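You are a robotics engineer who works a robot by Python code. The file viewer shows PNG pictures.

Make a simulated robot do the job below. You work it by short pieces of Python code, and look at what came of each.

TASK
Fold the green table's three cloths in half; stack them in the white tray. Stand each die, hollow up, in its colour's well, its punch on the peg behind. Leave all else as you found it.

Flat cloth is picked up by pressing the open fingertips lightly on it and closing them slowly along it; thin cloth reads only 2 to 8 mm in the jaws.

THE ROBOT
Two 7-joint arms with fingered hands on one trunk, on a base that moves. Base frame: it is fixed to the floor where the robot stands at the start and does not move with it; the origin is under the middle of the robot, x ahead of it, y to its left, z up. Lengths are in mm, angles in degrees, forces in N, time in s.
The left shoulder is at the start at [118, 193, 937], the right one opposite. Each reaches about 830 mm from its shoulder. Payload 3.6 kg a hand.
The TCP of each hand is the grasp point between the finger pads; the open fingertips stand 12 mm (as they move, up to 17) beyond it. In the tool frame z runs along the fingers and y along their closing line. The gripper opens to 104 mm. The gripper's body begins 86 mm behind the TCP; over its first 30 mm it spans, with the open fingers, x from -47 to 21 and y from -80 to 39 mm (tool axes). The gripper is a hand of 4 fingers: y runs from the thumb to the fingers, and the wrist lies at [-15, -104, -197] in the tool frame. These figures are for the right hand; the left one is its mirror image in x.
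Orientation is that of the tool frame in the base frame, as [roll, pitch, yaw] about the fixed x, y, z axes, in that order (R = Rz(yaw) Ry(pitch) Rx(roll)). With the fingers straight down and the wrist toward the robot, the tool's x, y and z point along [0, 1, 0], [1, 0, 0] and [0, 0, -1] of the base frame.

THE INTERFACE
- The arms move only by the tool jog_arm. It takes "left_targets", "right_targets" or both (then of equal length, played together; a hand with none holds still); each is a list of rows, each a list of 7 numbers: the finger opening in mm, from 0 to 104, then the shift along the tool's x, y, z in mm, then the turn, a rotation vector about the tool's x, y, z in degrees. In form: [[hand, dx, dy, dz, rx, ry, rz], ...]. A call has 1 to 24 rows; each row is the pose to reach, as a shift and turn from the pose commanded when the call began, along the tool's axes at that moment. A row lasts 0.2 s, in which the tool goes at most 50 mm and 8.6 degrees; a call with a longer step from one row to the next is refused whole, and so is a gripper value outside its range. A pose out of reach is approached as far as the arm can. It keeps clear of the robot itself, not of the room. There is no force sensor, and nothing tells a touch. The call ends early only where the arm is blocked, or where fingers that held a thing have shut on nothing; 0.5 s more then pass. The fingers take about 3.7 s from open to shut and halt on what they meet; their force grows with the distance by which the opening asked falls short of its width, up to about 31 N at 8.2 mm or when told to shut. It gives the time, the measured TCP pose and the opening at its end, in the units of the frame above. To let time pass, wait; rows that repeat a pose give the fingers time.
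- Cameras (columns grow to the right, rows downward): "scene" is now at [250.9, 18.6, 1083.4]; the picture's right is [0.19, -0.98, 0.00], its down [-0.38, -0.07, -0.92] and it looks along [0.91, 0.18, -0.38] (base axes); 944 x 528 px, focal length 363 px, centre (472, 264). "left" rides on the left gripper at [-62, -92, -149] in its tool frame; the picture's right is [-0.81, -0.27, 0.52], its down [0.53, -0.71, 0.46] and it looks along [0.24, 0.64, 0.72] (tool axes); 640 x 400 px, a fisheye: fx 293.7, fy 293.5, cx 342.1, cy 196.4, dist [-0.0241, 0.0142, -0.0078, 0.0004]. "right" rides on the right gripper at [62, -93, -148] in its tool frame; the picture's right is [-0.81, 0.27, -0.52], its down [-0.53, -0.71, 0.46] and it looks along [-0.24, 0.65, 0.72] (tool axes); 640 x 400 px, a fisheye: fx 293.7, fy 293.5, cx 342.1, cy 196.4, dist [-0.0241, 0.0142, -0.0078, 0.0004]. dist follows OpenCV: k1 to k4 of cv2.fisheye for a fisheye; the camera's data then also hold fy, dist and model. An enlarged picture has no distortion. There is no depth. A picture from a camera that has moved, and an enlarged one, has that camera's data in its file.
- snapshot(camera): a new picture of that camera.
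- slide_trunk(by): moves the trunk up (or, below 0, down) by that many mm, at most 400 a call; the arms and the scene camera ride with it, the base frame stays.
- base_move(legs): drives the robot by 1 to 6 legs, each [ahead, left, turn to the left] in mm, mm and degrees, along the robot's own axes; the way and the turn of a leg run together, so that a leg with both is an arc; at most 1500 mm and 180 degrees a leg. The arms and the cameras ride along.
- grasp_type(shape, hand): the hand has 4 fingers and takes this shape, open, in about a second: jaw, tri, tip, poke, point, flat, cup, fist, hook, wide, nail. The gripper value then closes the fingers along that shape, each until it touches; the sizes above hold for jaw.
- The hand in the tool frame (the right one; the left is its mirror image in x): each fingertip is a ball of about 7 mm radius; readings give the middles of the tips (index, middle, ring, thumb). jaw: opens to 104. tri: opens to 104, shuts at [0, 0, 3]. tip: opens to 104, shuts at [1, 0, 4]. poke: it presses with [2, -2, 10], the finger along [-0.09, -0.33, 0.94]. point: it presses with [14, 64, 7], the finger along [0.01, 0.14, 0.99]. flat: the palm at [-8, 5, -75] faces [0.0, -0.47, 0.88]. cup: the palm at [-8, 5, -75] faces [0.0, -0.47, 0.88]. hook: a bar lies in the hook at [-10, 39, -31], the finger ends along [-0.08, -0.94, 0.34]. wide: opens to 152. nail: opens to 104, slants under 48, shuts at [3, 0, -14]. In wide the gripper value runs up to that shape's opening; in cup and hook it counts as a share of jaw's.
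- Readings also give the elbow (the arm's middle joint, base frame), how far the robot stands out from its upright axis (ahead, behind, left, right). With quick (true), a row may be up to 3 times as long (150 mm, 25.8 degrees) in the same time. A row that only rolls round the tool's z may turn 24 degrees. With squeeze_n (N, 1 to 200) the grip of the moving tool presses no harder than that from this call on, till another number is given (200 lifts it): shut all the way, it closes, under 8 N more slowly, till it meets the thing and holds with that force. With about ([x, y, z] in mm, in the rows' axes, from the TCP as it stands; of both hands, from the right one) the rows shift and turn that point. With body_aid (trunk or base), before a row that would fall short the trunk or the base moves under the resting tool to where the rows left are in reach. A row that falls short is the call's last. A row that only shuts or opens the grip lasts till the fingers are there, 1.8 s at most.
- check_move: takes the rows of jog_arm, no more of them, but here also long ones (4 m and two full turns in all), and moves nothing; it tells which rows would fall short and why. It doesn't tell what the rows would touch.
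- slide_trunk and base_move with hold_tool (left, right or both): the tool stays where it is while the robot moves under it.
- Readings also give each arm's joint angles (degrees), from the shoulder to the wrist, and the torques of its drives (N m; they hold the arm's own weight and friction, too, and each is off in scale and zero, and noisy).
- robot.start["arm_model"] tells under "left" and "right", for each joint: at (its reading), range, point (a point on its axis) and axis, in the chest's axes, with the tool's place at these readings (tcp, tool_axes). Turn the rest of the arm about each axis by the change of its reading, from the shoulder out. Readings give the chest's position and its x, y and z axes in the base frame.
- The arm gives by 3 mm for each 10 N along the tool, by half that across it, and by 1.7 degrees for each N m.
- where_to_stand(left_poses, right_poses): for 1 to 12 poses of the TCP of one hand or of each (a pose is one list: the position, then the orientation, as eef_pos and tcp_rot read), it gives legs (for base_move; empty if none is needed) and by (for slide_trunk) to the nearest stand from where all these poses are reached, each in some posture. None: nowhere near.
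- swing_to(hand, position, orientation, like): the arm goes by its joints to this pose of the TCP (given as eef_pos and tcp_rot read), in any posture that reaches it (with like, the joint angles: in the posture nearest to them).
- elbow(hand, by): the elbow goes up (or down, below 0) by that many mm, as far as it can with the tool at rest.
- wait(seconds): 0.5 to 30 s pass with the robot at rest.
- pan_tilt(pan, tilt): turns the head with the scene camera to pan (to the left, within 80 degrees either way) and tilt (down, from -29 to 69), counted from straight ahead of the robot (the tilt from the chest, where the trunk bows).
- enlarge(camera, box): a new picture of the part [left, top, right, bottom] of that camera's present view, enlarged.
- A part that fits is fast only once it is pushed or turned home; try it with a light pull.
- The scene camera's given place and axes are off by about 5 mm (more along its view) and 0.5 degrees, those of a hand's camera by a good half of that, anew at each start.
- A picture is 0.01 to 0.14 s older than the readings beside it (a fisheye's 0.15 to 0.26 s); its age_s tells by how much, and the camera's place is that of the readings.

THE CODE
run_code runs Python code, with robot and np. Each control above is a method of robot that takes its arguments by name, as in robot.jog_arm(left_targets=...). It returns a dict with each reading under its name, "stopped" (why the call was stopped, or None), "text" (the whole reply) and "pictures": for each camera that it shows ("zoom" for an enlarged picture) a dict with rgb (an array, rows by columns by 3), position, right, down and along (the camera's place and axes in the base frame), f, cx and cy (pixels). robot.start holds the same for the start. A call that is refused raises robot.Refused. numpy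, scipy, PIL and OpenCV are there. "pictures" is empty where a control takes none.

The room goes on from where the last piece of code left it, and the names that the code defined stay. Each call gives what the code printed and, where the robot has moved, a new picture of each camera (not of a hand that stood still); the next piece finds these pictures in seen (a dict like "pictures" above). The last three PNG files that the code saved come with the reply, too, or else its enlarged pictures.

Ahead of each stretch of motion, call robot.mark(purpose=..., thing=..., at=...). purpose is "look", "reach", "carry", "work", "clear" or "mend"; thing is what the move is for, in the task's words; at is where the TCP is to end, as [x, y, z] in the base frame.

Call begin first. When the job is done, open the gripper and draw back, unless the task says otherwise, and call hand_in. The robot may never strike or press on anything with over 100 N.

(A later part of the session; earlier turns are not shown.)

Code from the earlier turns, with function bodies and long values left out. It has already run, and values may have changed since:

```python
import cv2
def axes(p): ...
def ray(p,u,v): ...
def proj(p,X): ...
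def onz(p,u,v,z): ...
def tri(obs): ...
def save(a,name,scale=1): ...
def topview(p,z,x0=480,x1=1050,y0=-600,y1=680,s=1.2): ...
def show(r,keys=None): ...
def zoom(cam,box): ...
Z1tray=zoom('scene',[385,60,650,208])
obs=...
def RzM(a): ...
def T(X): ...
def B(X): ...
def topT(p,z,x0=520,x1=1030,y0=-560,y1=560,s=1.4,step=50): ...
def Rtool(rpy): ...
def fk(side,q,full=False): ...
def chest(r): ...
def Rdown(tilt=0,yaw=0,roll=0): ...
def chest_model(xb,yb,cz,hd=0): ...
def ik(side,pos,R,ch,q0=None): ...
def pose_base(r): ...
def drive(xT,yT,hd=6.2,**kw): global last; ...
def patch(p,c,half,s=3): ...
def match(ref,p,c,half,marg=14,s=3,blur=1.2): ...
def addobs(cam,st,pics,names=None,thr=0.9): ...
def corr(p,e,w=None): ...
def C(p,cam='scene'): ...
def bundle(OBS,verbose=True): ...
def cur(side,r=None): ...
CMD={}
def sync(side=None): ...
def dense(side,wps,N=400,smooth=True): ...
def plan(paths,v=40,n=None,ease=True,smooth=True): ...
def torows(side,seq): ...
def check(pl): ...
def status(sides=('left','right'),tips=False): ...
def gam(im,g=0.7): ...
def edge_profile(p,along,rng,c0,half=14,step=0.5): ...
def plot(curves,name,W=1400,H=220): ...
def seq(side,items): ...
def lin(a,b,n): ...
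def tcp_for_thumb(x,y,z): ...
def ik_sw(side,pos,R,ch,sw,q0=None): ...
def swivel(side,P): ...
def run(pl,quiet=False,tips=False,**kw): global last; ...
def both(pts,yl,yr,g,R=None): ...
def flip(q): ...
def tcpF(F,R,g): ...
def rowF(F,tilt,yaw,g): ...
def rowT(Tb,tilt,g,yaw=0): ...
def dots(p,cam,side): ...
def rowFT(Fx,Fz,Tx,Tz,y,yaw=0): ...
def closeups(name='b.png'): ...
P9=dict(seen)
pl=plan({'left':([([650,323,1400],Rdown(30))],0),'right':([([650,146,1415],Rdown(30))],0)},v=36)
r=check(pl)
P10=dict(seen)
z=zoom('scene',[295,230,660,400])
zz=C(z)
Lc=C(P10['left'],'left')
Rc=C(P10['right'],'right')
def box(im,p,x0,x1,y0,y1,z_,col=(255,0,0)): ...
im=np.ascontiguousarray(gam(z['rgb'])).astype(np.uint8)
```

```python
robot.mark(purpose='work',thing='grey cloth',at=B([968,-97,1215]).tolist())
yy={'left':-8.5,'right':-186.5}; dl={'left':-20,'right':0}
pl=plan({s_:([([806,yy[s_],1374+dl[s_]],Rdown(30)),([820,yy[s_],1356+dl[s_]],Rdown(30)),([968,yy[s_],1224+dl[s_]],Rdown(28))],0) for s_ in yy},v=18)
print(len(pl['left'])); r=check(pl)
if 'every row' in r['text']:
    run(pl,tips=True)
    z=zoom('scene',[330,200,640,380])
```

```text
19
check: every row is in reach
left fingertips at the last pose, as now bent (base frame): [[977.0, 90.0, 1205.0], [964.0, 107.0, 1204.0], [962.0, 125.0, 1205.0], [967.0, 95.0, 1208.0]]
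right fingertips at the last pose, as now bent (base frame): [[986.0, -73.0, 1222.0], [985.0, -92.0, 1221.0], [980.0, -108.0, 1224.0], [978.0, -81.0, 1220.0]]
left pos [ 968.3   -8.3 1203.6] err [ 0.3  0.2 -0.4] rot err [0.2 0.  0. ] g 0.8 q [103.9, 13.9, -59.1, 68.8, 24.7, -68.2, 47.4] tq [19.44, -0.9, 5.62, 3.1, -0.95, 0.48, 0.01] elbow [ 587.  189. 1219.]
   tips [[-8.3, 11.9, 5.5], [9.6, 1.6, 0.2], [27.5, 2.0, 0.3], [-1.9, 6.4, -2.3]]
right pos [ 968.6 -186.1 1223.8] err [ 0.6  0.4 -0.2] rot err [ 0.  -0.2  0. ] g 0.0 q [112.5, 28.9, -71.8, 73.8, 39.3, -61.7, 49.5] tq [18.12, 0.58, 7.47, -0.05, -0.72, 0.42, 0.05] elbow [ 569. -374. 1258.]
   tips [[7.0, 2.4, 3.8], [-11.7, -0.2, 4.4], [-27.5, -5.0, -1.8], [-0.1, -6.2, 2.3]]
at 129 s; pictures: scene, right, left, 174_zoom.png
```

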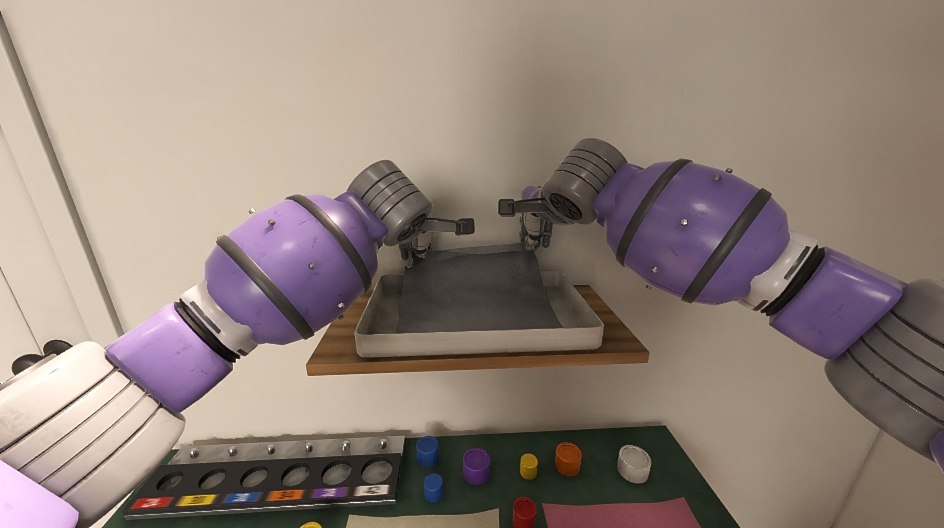

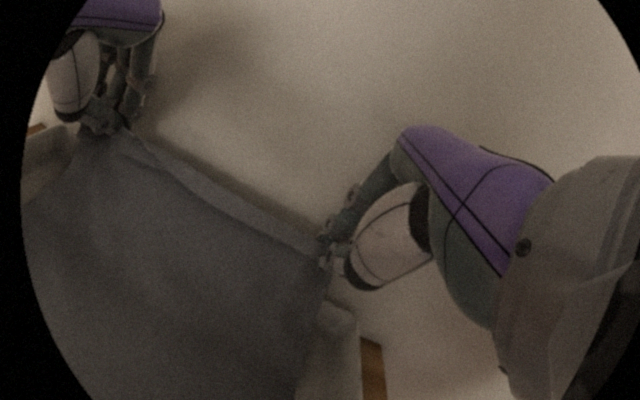

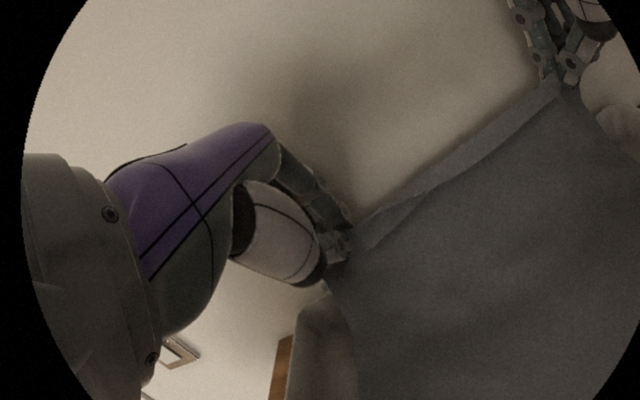

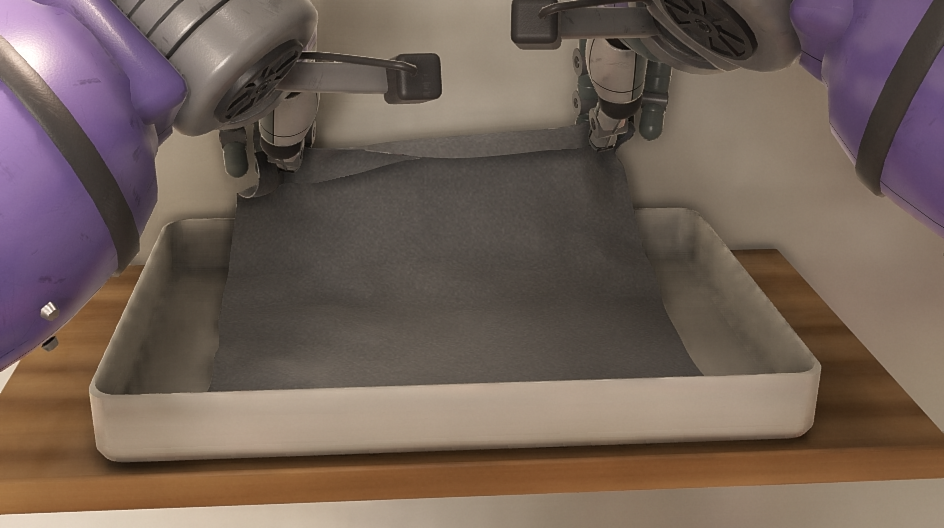

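```python
robot.mark(purpose='work',thing='grey cloth',at=B([862,-97,1150]).tolist())
pl=plan({'left':([([942,yy['left'],1197],Rdown(17)),([915,yy['left'],1182],Rdown(3))],0),'right':([([938,yy['right'],1214],Rdown(17)),([903,yy['right'],1192],Rdown(3))],0)},v=28)
run(pl,tips=True)
z=zoom('scene',[330,200,640,380])
Lp=robot.snapshot(camera='left')['pictures']['left']; Rp_=robot.snapshot(camera='right')['pictures']['right']
save(np.hstack([gam(topT(C(p,c),1132,780,1000,-270,80,s=2.2,step=25),0.55) for p,c in((Lp,'left'),(Rp_,'right'))]),'a.png'); save(gam(z['rgb']),'b.png')
```

```text
left pos [ 915.    -8.2 1181.5] err [-0.   0.3 -0.5] rot err [ 0.1 -0.1  0.2] g 0.6 q [109.4, 9.3, -56.5, 58.1, 43.4, -86.0, 37.6] tq [20.26, -0.52, 4.35, 2.89, -0.9, 0.21, 0.04] elbow [ 590.  164. 1251.]
   tips [[-8.3, 11.9, 5.5], [9.6, 1.6, 0.2], [27.5, 2.0, 0.3], [-1.9, 6.4, -2.3]]
right pos [ 902.8 -185.6 1192.4] err [-0.2  0.9  0.4] rot err [0.3 0.  0.1] g 0.0 q [115.2, 26.4, -69.3, 68.9, 59.5, -81.7, 39.3] tq [17.9, 0.54, 6.62, -0.29, -0.51, 0.11, 0.0] elbow [ 572. -362. 1275.]
   tips [[7.4, 3.6, 5.0], [-11.7, -0.2, 4.4], [-27.5, -5.0, -1.8], [0.2, -5.3, 1.2]]
at 131 s; pictures: scene, right, left, a.png, b.png
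```

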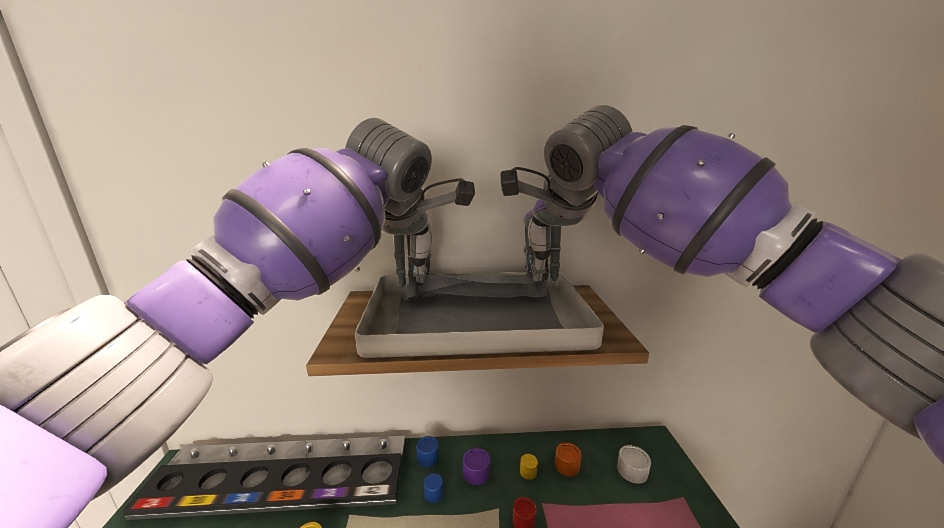

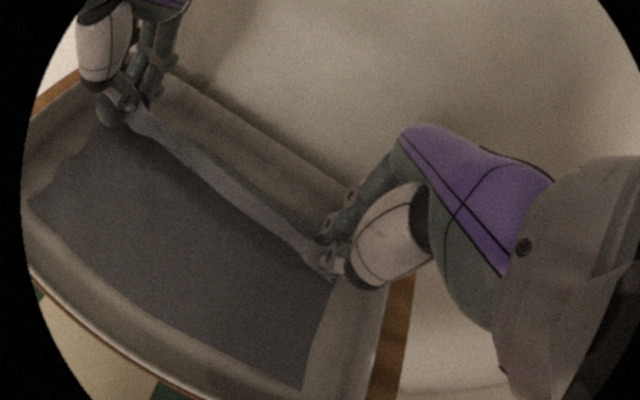

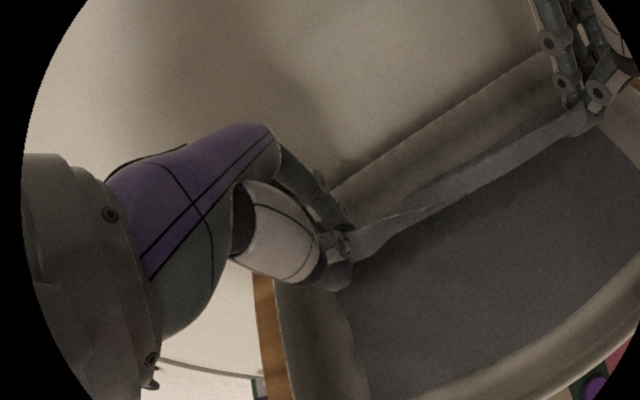

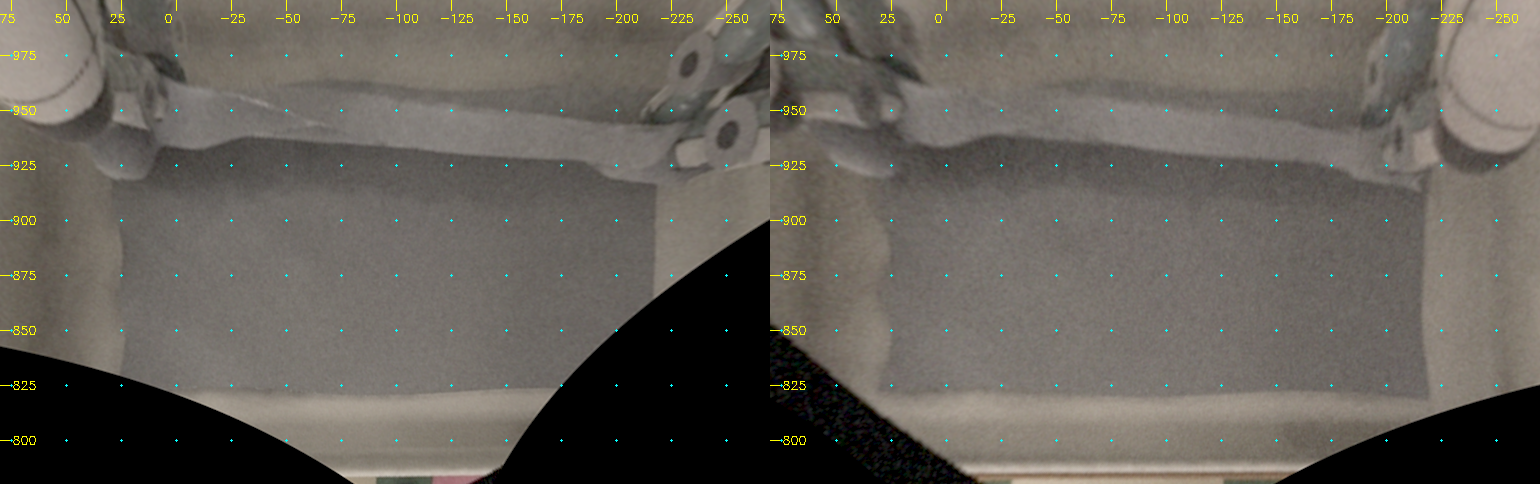

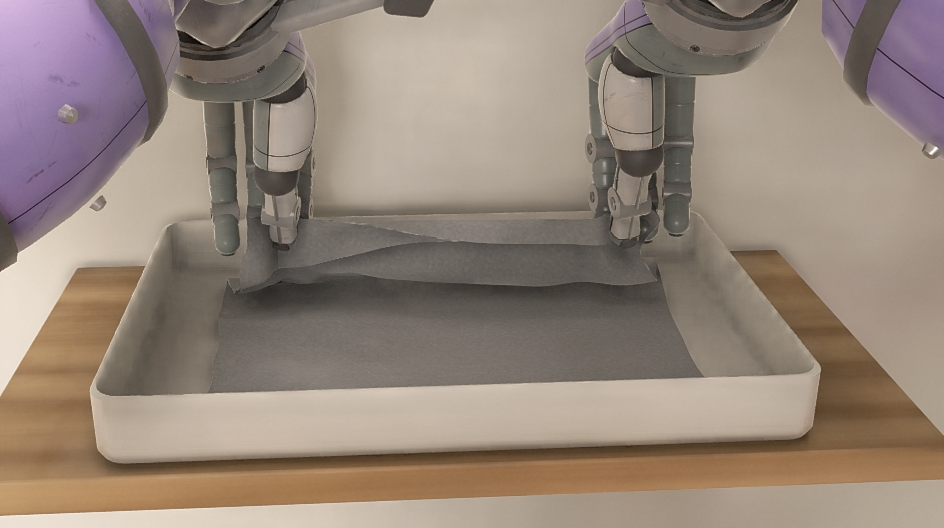

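```python
pl=plan({'left':([([884,yy['left'],1166],Rdown(-4)),([853,yy['left'],1152],Rdown(-9))],0),'right':([([872,yy['right'],1170],Rdown(-4)),([840,yy['right'],1152],Rdown(-9))],0)},v=16)
r=check(pl)
def handtop(name='a.png',z_=1133):
    Lp=robot.snapshot(camera='left')['pictures']['left']; Rp_=robot.snapshot(camera='right')['pictures']['right']
    save(np.hstack([gam(topT(C(p,c),z_,780,1000,-270,80,s=2.2,step=25),0.55) for p,c in((Lp,'left'),(Rp_,'right'))]),name)
if 'every row' in r['text']:
    run(pl,tips=True); handtop()
```

```text
check: every row is in reach
left fingertips at the last pose, as now bent (base frame): [[860.0, 78.0, 1145.0], [849.0, 94.0, 1151.0], [847.0, 112.0, 1152.0], [855.0, 83.0, 1153.0]]
right fingertips at the last pose, as now bent (base frame): [[857.0, -87.0, 1147.0], [856.0, -106.0, 1148.0], [853.0, -121.0, 1155.0], [850.0, -95.0, 1151.0]]
left pos [ 852.4   -8.2 1152.1] err [-0.6  0.3  0.1] rot err [0.2 0.  0. ] g 0.4 q [105.9, 11.8, -54.4, 67.3, 49.3, -99.3, 41.1] tq [19.59, -0.72, 4.88, 2.72, -0.66, 0.1, -0.06] elbow [ 589.  178. 1231.]
   tips [[-8.3, 11.9, 5.5], [9.6, 1.6, 0.2], [27.5, 2.0, 0.3], [-1.9, 6.4, -2.3]]
right pos [ 840.  -185.3 1152.4] err [0.  1.2 0.4] rot err [0.1 0.  0. ] g 0.0 q [113.3, 30.4, -70.3, 78.0, 67.3, -91.2, 44.1] tq [16.93, 0.36, 6.91, -0.34, -0.36, -0.16, -0.07] elbow [ 566. -381. 1262.]
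   tips [[8.4, 4.2, 4.6], [-11.7, -0.2, 4.4], [-27.5, -5.0, -1.8], [0.2, -5.3, 1.2]]
at 133 s; pictures: scene, right, left, a.png
```

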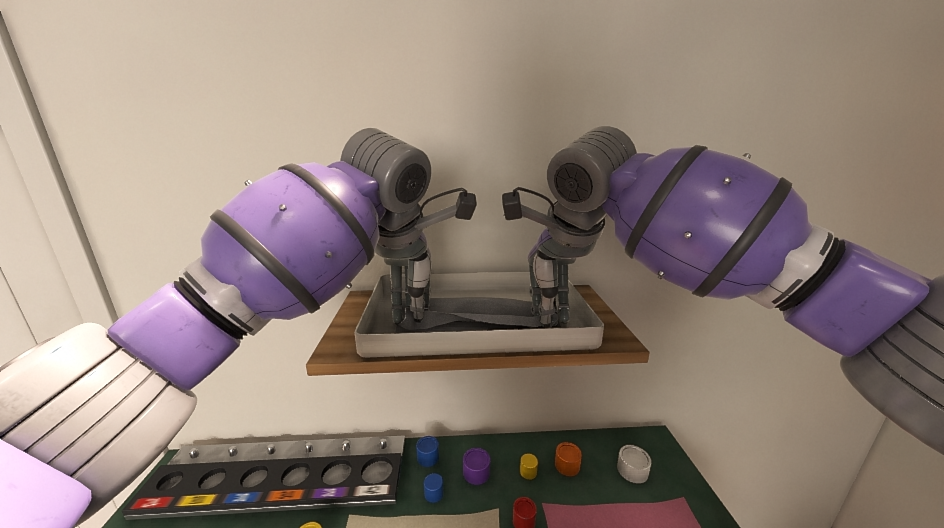

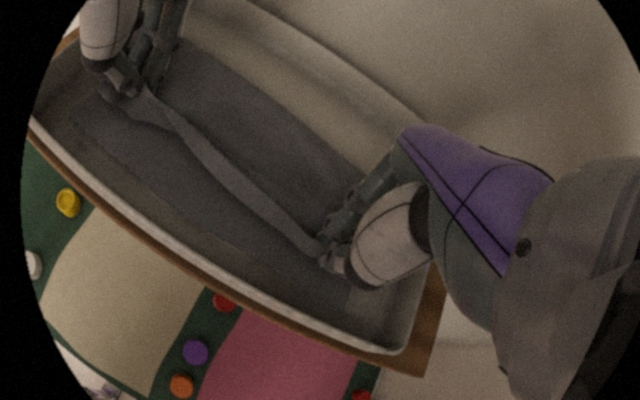

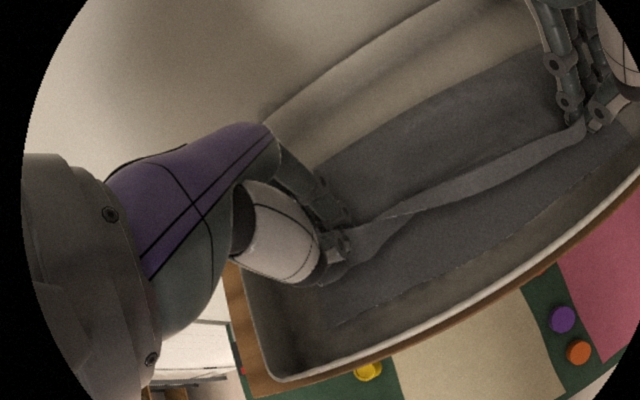

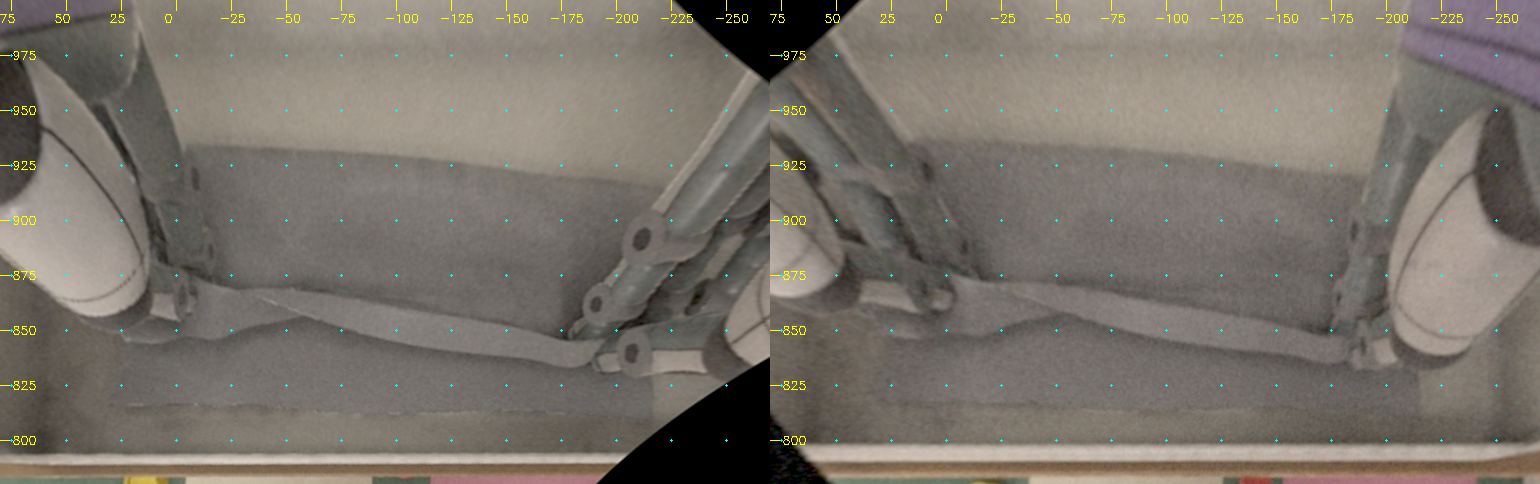

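```python
zl=zoom('left',[330,40,640,330]); zr=zoom('right',[60,40,400,340]); z=zoom('scene',[385,280,585,345])
def stretch(im,lo=1,hi=90):
    im=np.asarray(im,float); a,b=np.percentile(im,lo),np.percentile(im,hi); return np.clip((im-a)/(b-a),0,1)*255
save(np.hstack([stretch(zl['rgb'],1,70),stretch(zr['rgb'],1,70)]),'a.png'); save(stretch(z['rgb'],1,80),'b.png')
zl=zoom('left',[500,20,640,170]); zr=zoom('right',[300,180,400,330])
save(np.hstack([stretch(zl['rgb'],1,85),stretch(zr['rgb'],1,70)]),'c.png')
```

```text
at 133 s; pictures: a.png, b.png, c.png
```

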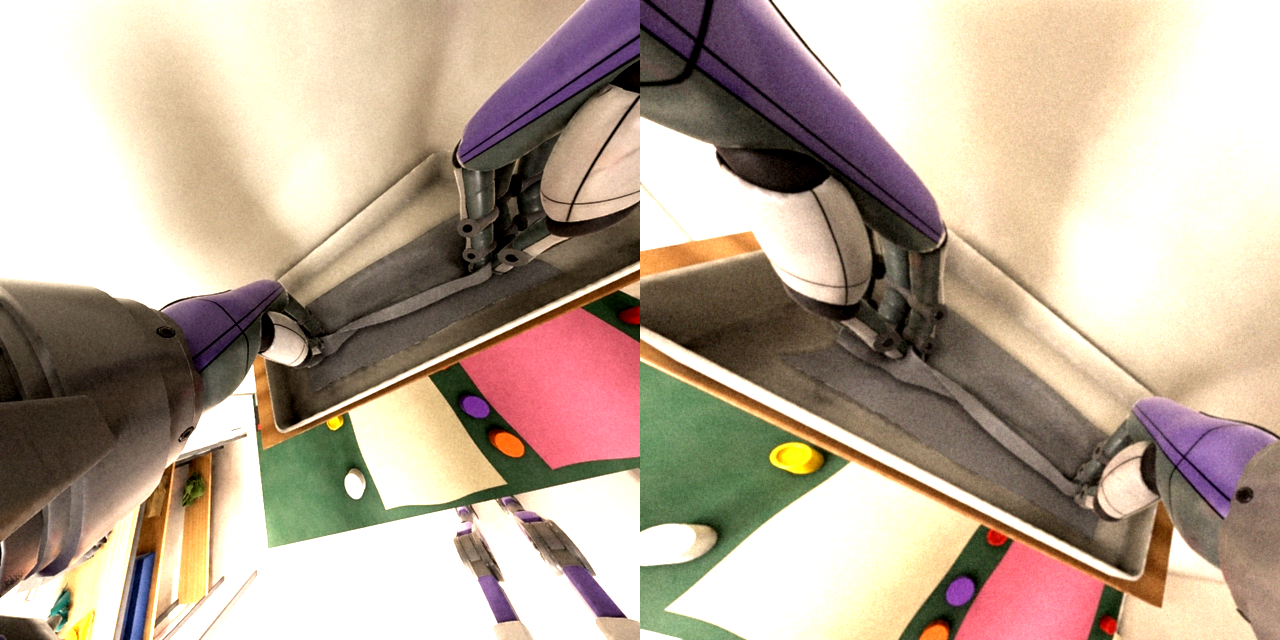

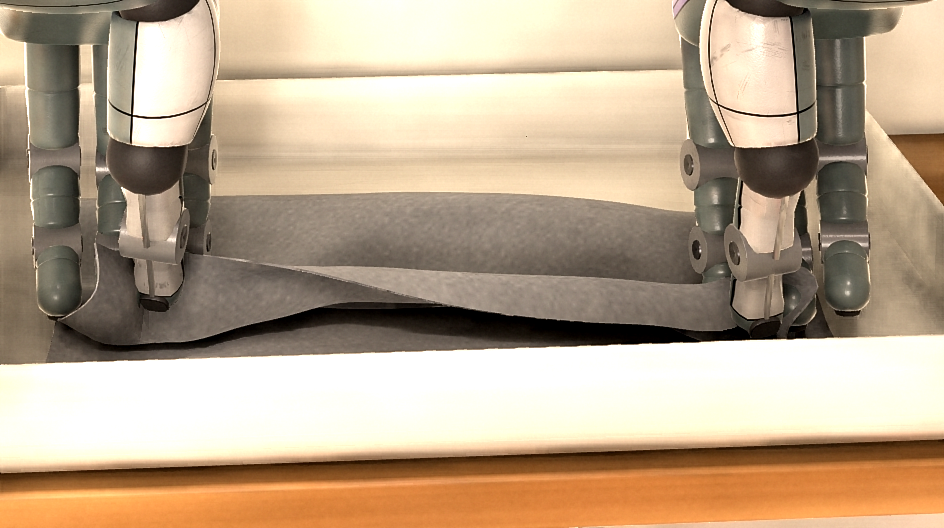

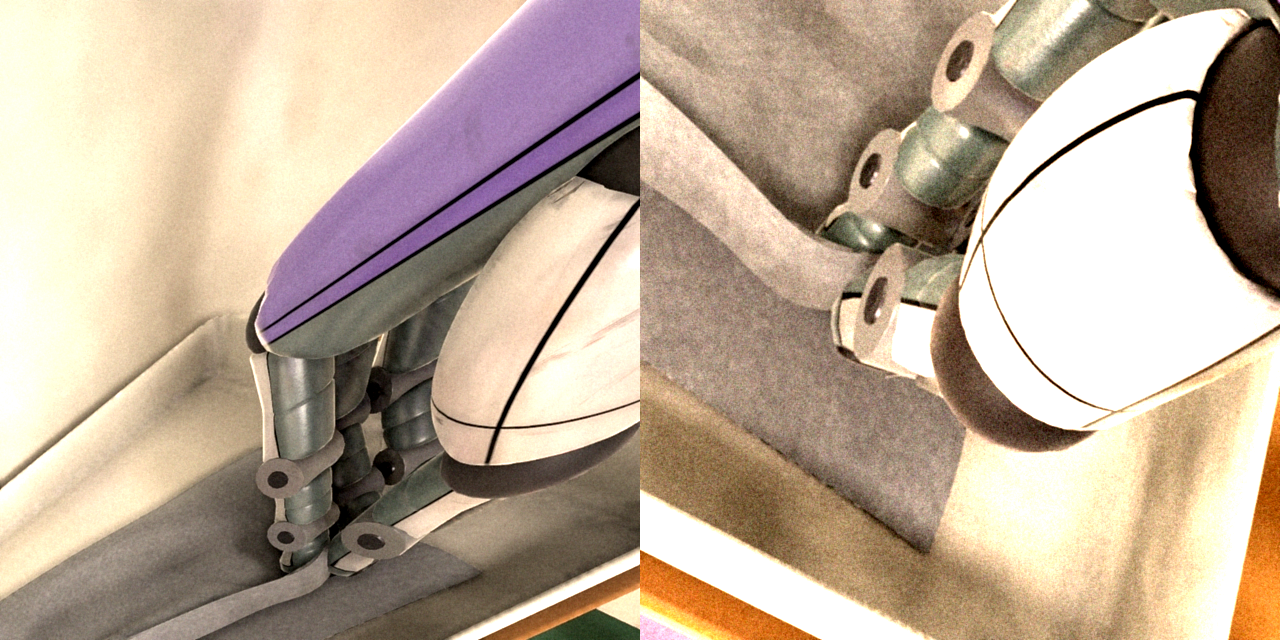

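```python
robot.mark(purpose='mend',thing='grey cloth',at=B([860,-97,1150]).tolist())
W_={'left':[(885,1205,5),(900,1255,18),(916,1277,24),(939,1221,24)],'right':[(878,1218,5),(898,1274,18),(916,1296,24),(945,1238,24)]}
pl=plan({s_:([([x,yy[s_],z_],Rdown(t)) for x,z_,t in W_[s_]],0) for s_ in yy},v=27)
run(pl,quiet=True)
z=zoom('scene',[330,200,640,380]); a=gam(z['rgb'])
W_={'left':[(918,1205,12),(900,1190,2)],'right':[(918,1218,12),(893,1197,2)]}
pl=plan({s_:([([x,yy[s_],z_],Rdown(t)) for x,z_,t in W_[s_]],0) for s_ in yy},v=30)
run(pl,tips=True); handtop(); z=zoom('scene',[330,200,640,380]); save(np.vstack([a,gam(z['rgb'])]),'b.png')
```

```text
left pos [ 900.1   -8.  1190.3] err [0.1 0.5 0.3] rot err [ 0.1 -0.1 -0.1] g 0.4 q [109.3, 10.3, -55.2, 61.9, 43.9, -89.7, 38.4] tq [19.55, -0.69, 4.62, 3.45, -0.77, 0.34, 0.04] elbow [ 590.  170. 1251.]
   tips [[-8.3, 11.9, 5.5], [9.6, 1.6, 0.2], [27.5, 2.0, 0.3], [-1.9, 6.4, -2.3]]
right pos [ 893.1 -185.1 1197.1] err [0.1 1.4 0.1] rot err [ 0.1  0.1 -0.1] g 0.0 q [115.8, 26.8, -69.2, 70.2, 60.4, -83.9, 40.1] tq [18.0, 0.15, 6.53, 0.12, -0.56, 0.22, 0.03] elbow [ 571. -364. 1279.]
   tips [[6.6, 3.5, 4.5], [-12.1, 0.8, 2.8], [-27.5, -5.0, -1.8], [0.2, -5.3, 1.2]]
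at 138 s; pictures: scene, right, left, a.png, b.png
```

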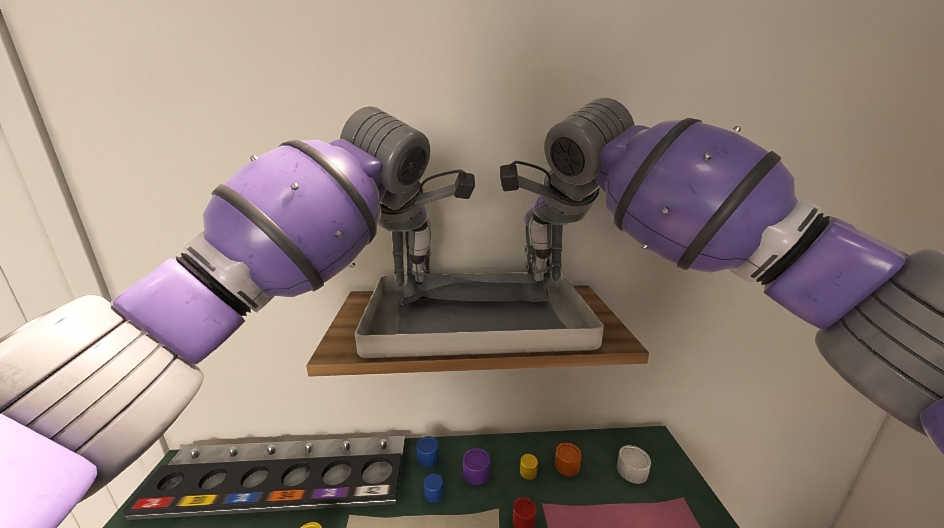

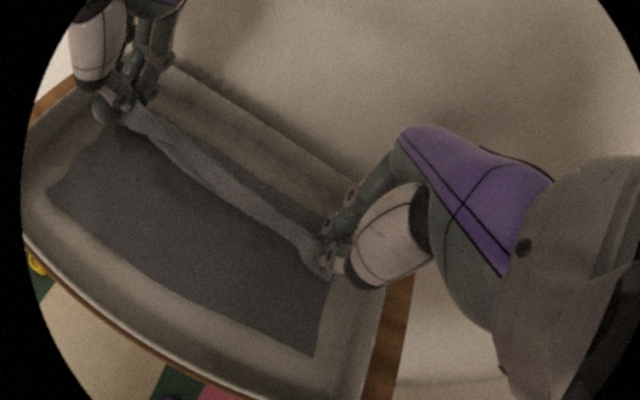

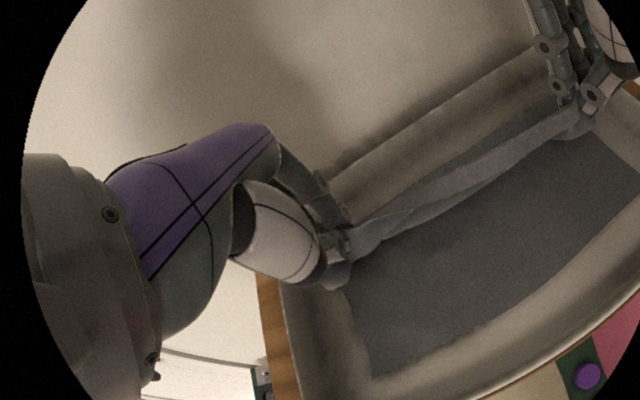

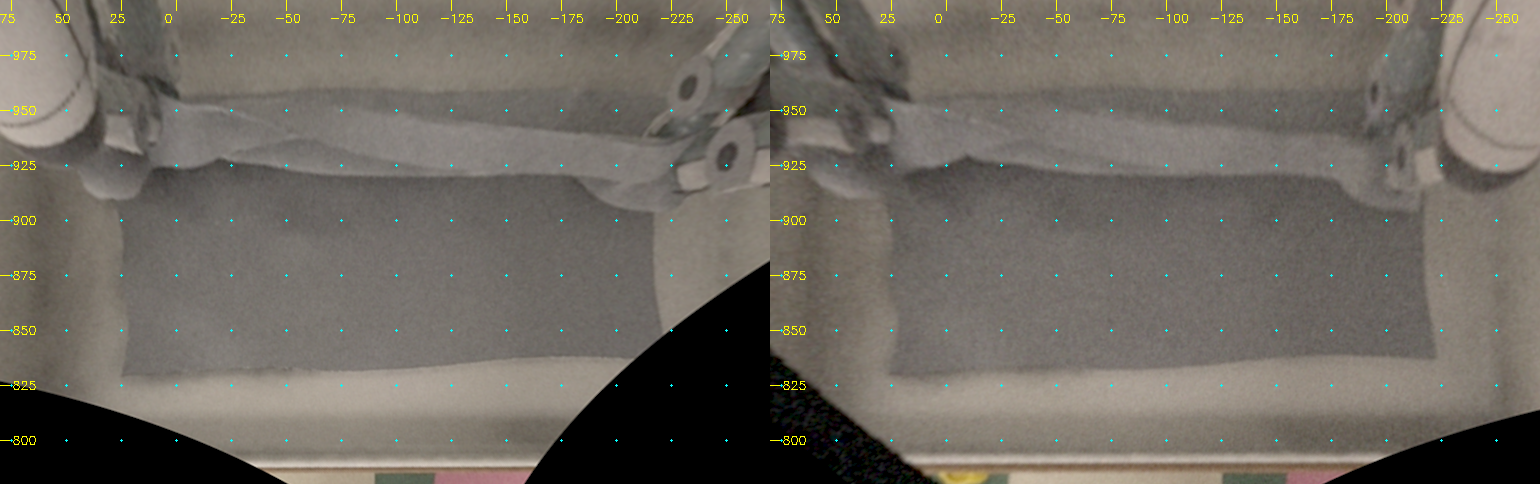

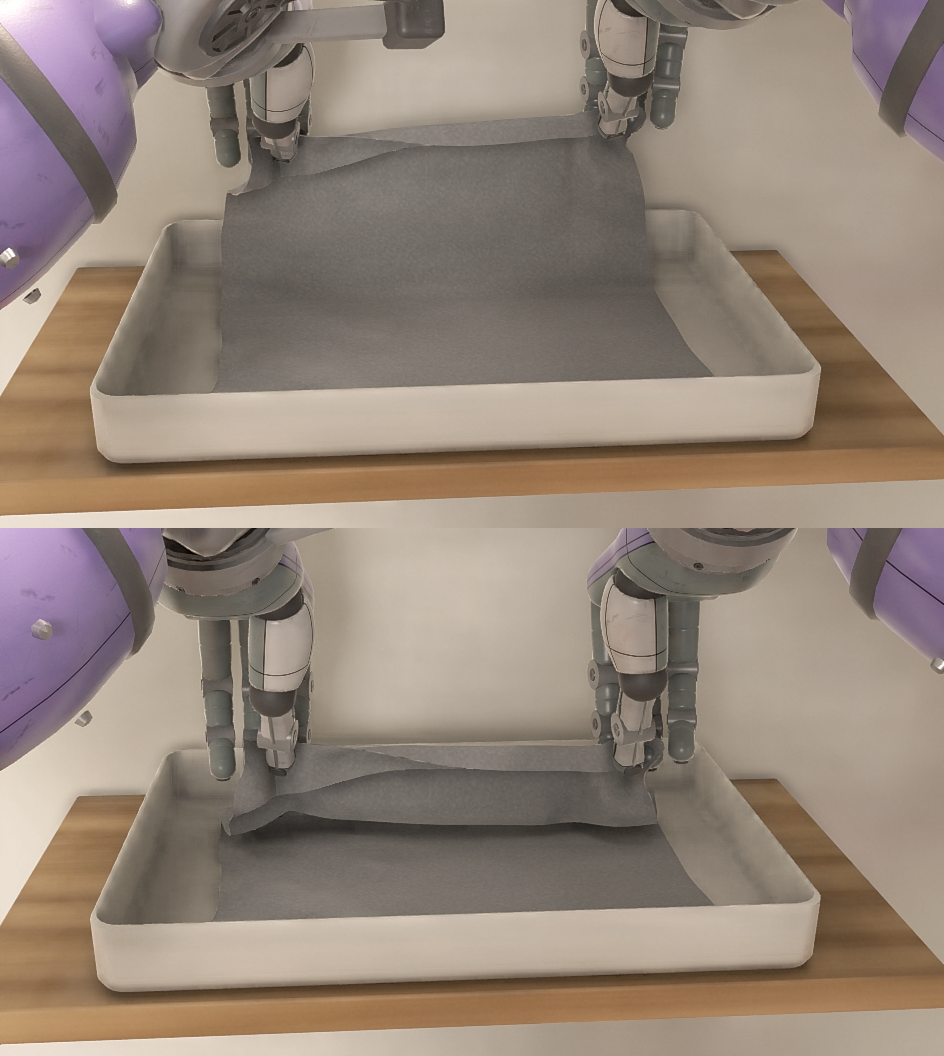

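```python
W_={'left':[(876,1183,-2),(863,1166,-5),(861,1153,-6)],'right':[(872,1180,-2),(861,1164,-5),(858,1153,-6)]}
pl=plan({s_:([([x,yy[s_],z_],Rdown(t)) for x,z_,t in W_[s_]],0) for s_ in yy},v=14)
run(pl,quiet=True); handtop('c.png')
robot.mark(purpose='clear',thing='grey cloth',at=B([850,-97,1215]).tolist())
pl={s_:[(CMD[s_][0],CMD[s_][1],14),(CMD[s_][0]+[-2,0,3],CMD[s_][1],26),(CMD[s_][0]+[-3,0,12],CMD[s_][1],34),(CMD[s_][0]+[-4,0,32],CMD[s_][1],40),(CMD[s_][0]+[-6,0,55],CMD[s_][1],46)] for s_ in yy}
run(pl,tips=True); handtop(); z=zoom('scene',[350,250,620,365]); save(gam(z['rgb']),'b.png')
```

```text
left pos [ 854.2   -8.2 1207.9] err [-0.8  0.3 -0.1] rot err [ 0.3  0.1 -0.2] g 44.5 q [113.4, 11.9, -57.4, 64.6, 53.7, -99.0, 40.9] tq [19.35, -0.85, 5.24, 3.09, -0.31, 0.37, -0.01] elbow [ 588.  178. 1273.]
   tips [[-6.7, 30.1, 3.5], [10.6, 29.3, 4.4], [28.4, 29.5, -0.7], [-0.9, -31.5, 2.8]]
right pos [ 851.8 -186.2 1208.4] err [-0.2  0.3  0.4] rot err [ 0.2 -0.2 -0.1] g 45.1 q [118.2, 27.9, -68.7, 72.6, 67.2, -92.6, 41.0] tq [17.22, -0.27, 6.68, 0.2, -0.28, 0.42, 0.11] elbow [ 567. -369. 1291.]
   tips [[5.7, 29.8, 3.5], [-11.0, 29.5, 2.2], [-27.4, 29.7, 1.1], [-1.5, -30.9, 3.9]]
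at 142 s; pictures: scene, right, left, c.png, a.png, b.png
```

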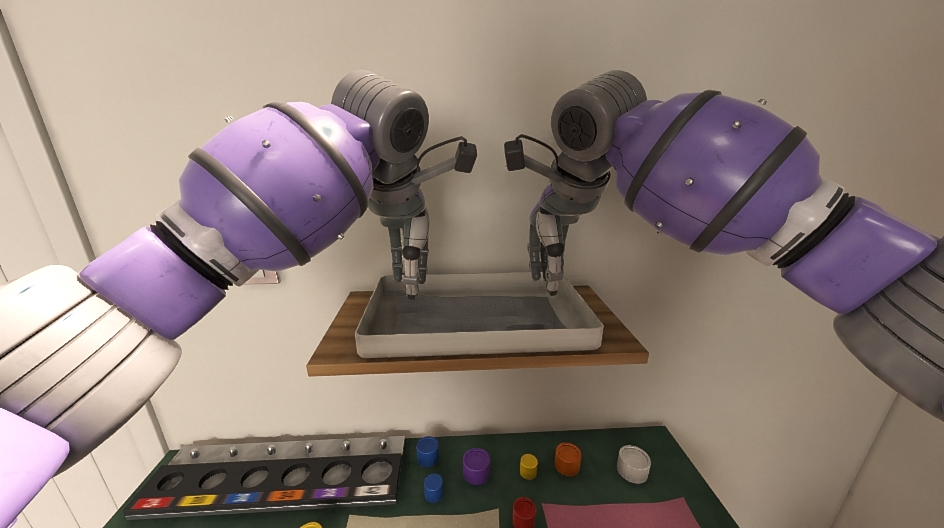

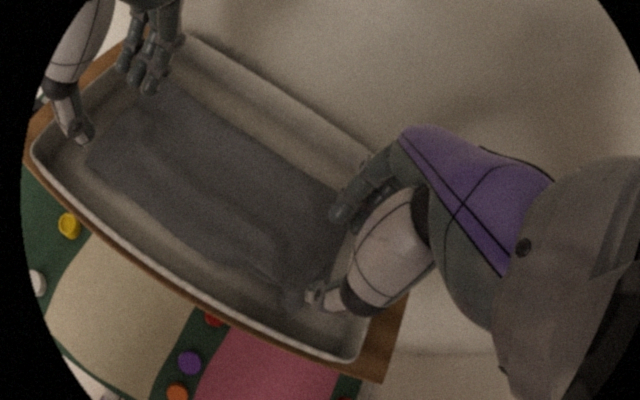

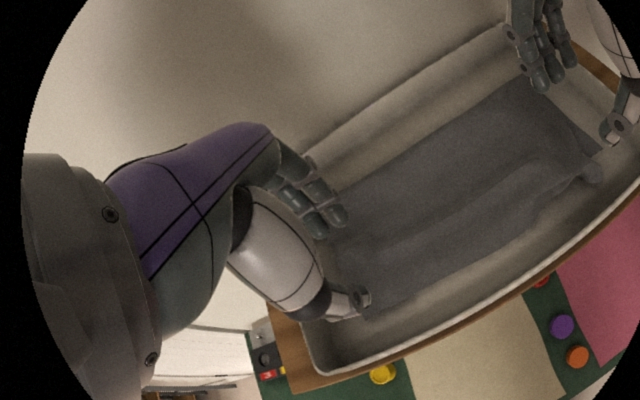

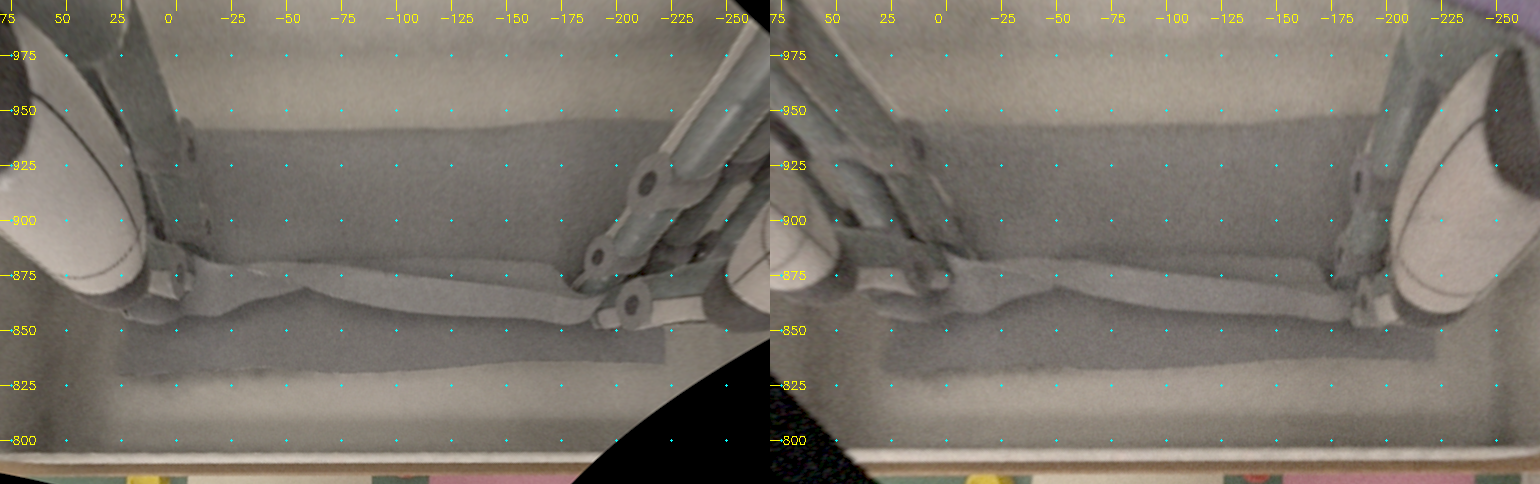

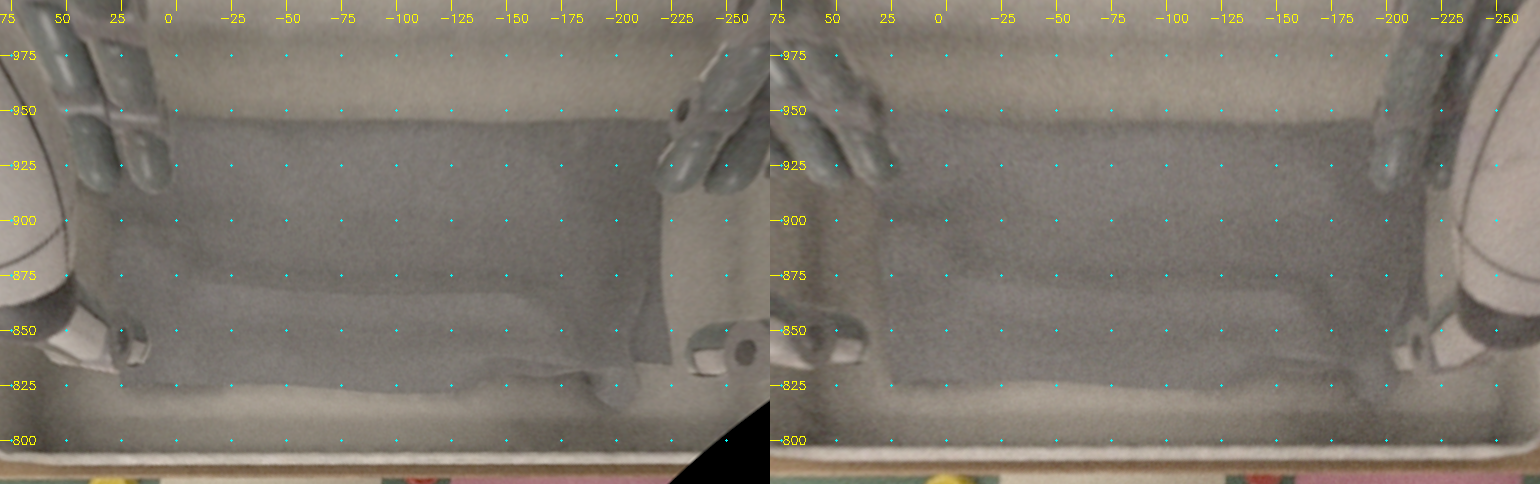

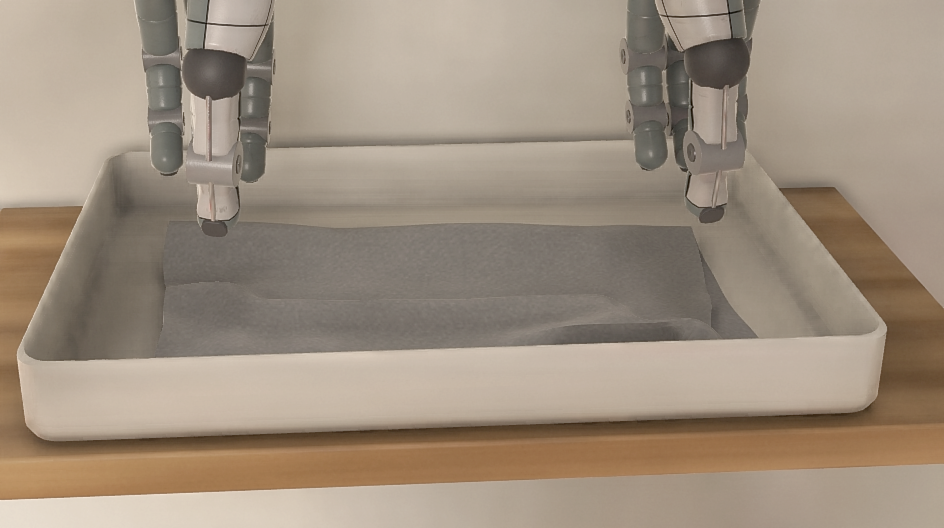

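```python
zl=zoom('left',[510,110,630,230]); zr=zoom('right',[220,220,340,340]); zl2=zoom('left',[320,240,440,350]); zr2=zoom('right',[70,90,190,210])
save(np.vstack([np.hstack([stretch(zl['rgb'],1,92),stretch(zr['rgb'],1,92)]),np.hstack([stretch(zl2['rgb'],1,92),stretch(zr2['rgb'],1,92)])]),'a.png')
```

```text
at 142 s; pictures: a.png
```

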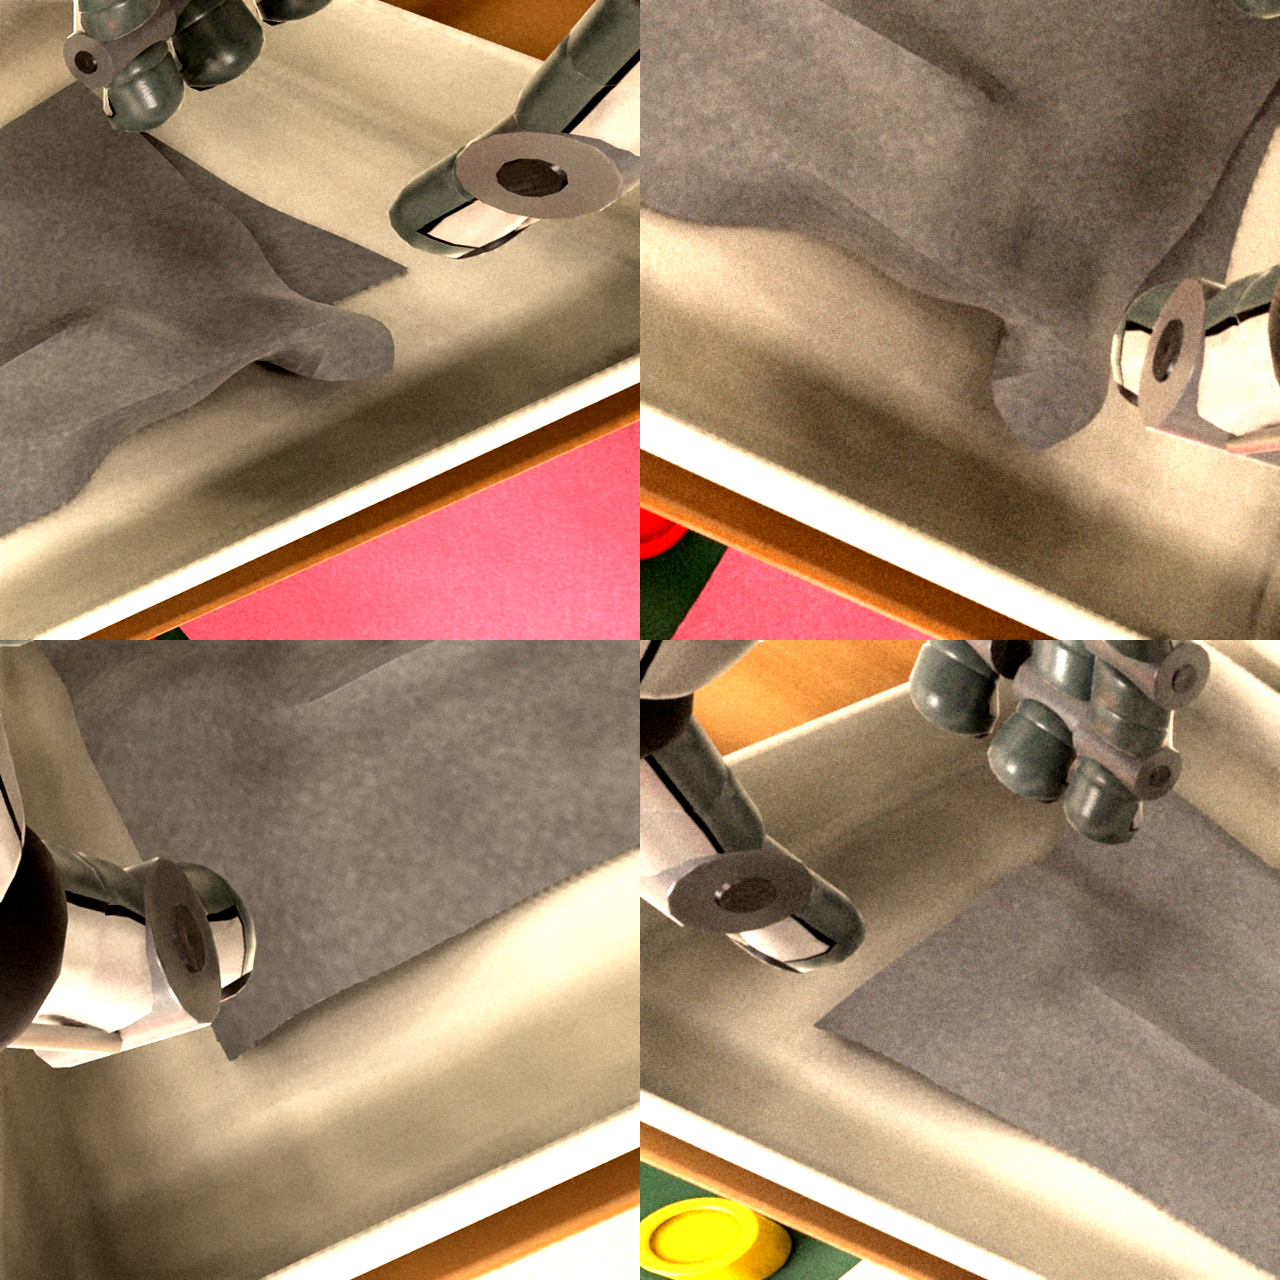

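```python
robot.mark(purpose='work',thing='grey cloth',at=B([790,-205,1145]).tolist())
g1=72
pl=plan({'right':([rowF([836,-188,1200],-6,0,g1)[:2],rowF([824,-189,1180],-6,0,g1)[:2],rowF([824,-189,1146],-6,0,g1)[:2]],g1)},v=20)
pl['right']+=[rowF([824,-189,z_],-6,0,g1) for z_ in (1141,1138.5)]
r=check(pl)
if 'every row' in r['text']:
    run(pl,tips=True)
    zl=zoom('left',[500,100,630,230]); zr=zoom('right',[290,150,400,270]); save(np.hstack([stretch(zl['rgb'],1,92),stretch(zr['rgb'],1,92)]),'a.png')
```

```text
check: every row is in reach
right fingertips at the last pose, as now bent (base frame): [[826.0, -94.0, 1141.0], [827.0, -111.0, 1141.0], [830.0, -127.0, 1144.0], [767.0, -107.0, 1147.0]]
right pos [ 781.4 -188.6 1149. ] err [0.2 0.4 2. ] rot err [ 0.2 -0.5 -0.2] g 69.8 q [110.7, 39.6, -69.1, 99.6, 66.4, -93.6, 55.5] tq [12.9, 0.37, 6.18, -0.29, -0.1, 0.11, 0.14] elbow [ 541. -426. 1252.]
   tips [[5.7, 42.8, 4.4], [-11.0, 43.8, 2.7], [-28.8, 43.4, -0.4], [0.2, -44.5, 3.0]]
at 144 s; pictures: scene, right, a.png
```

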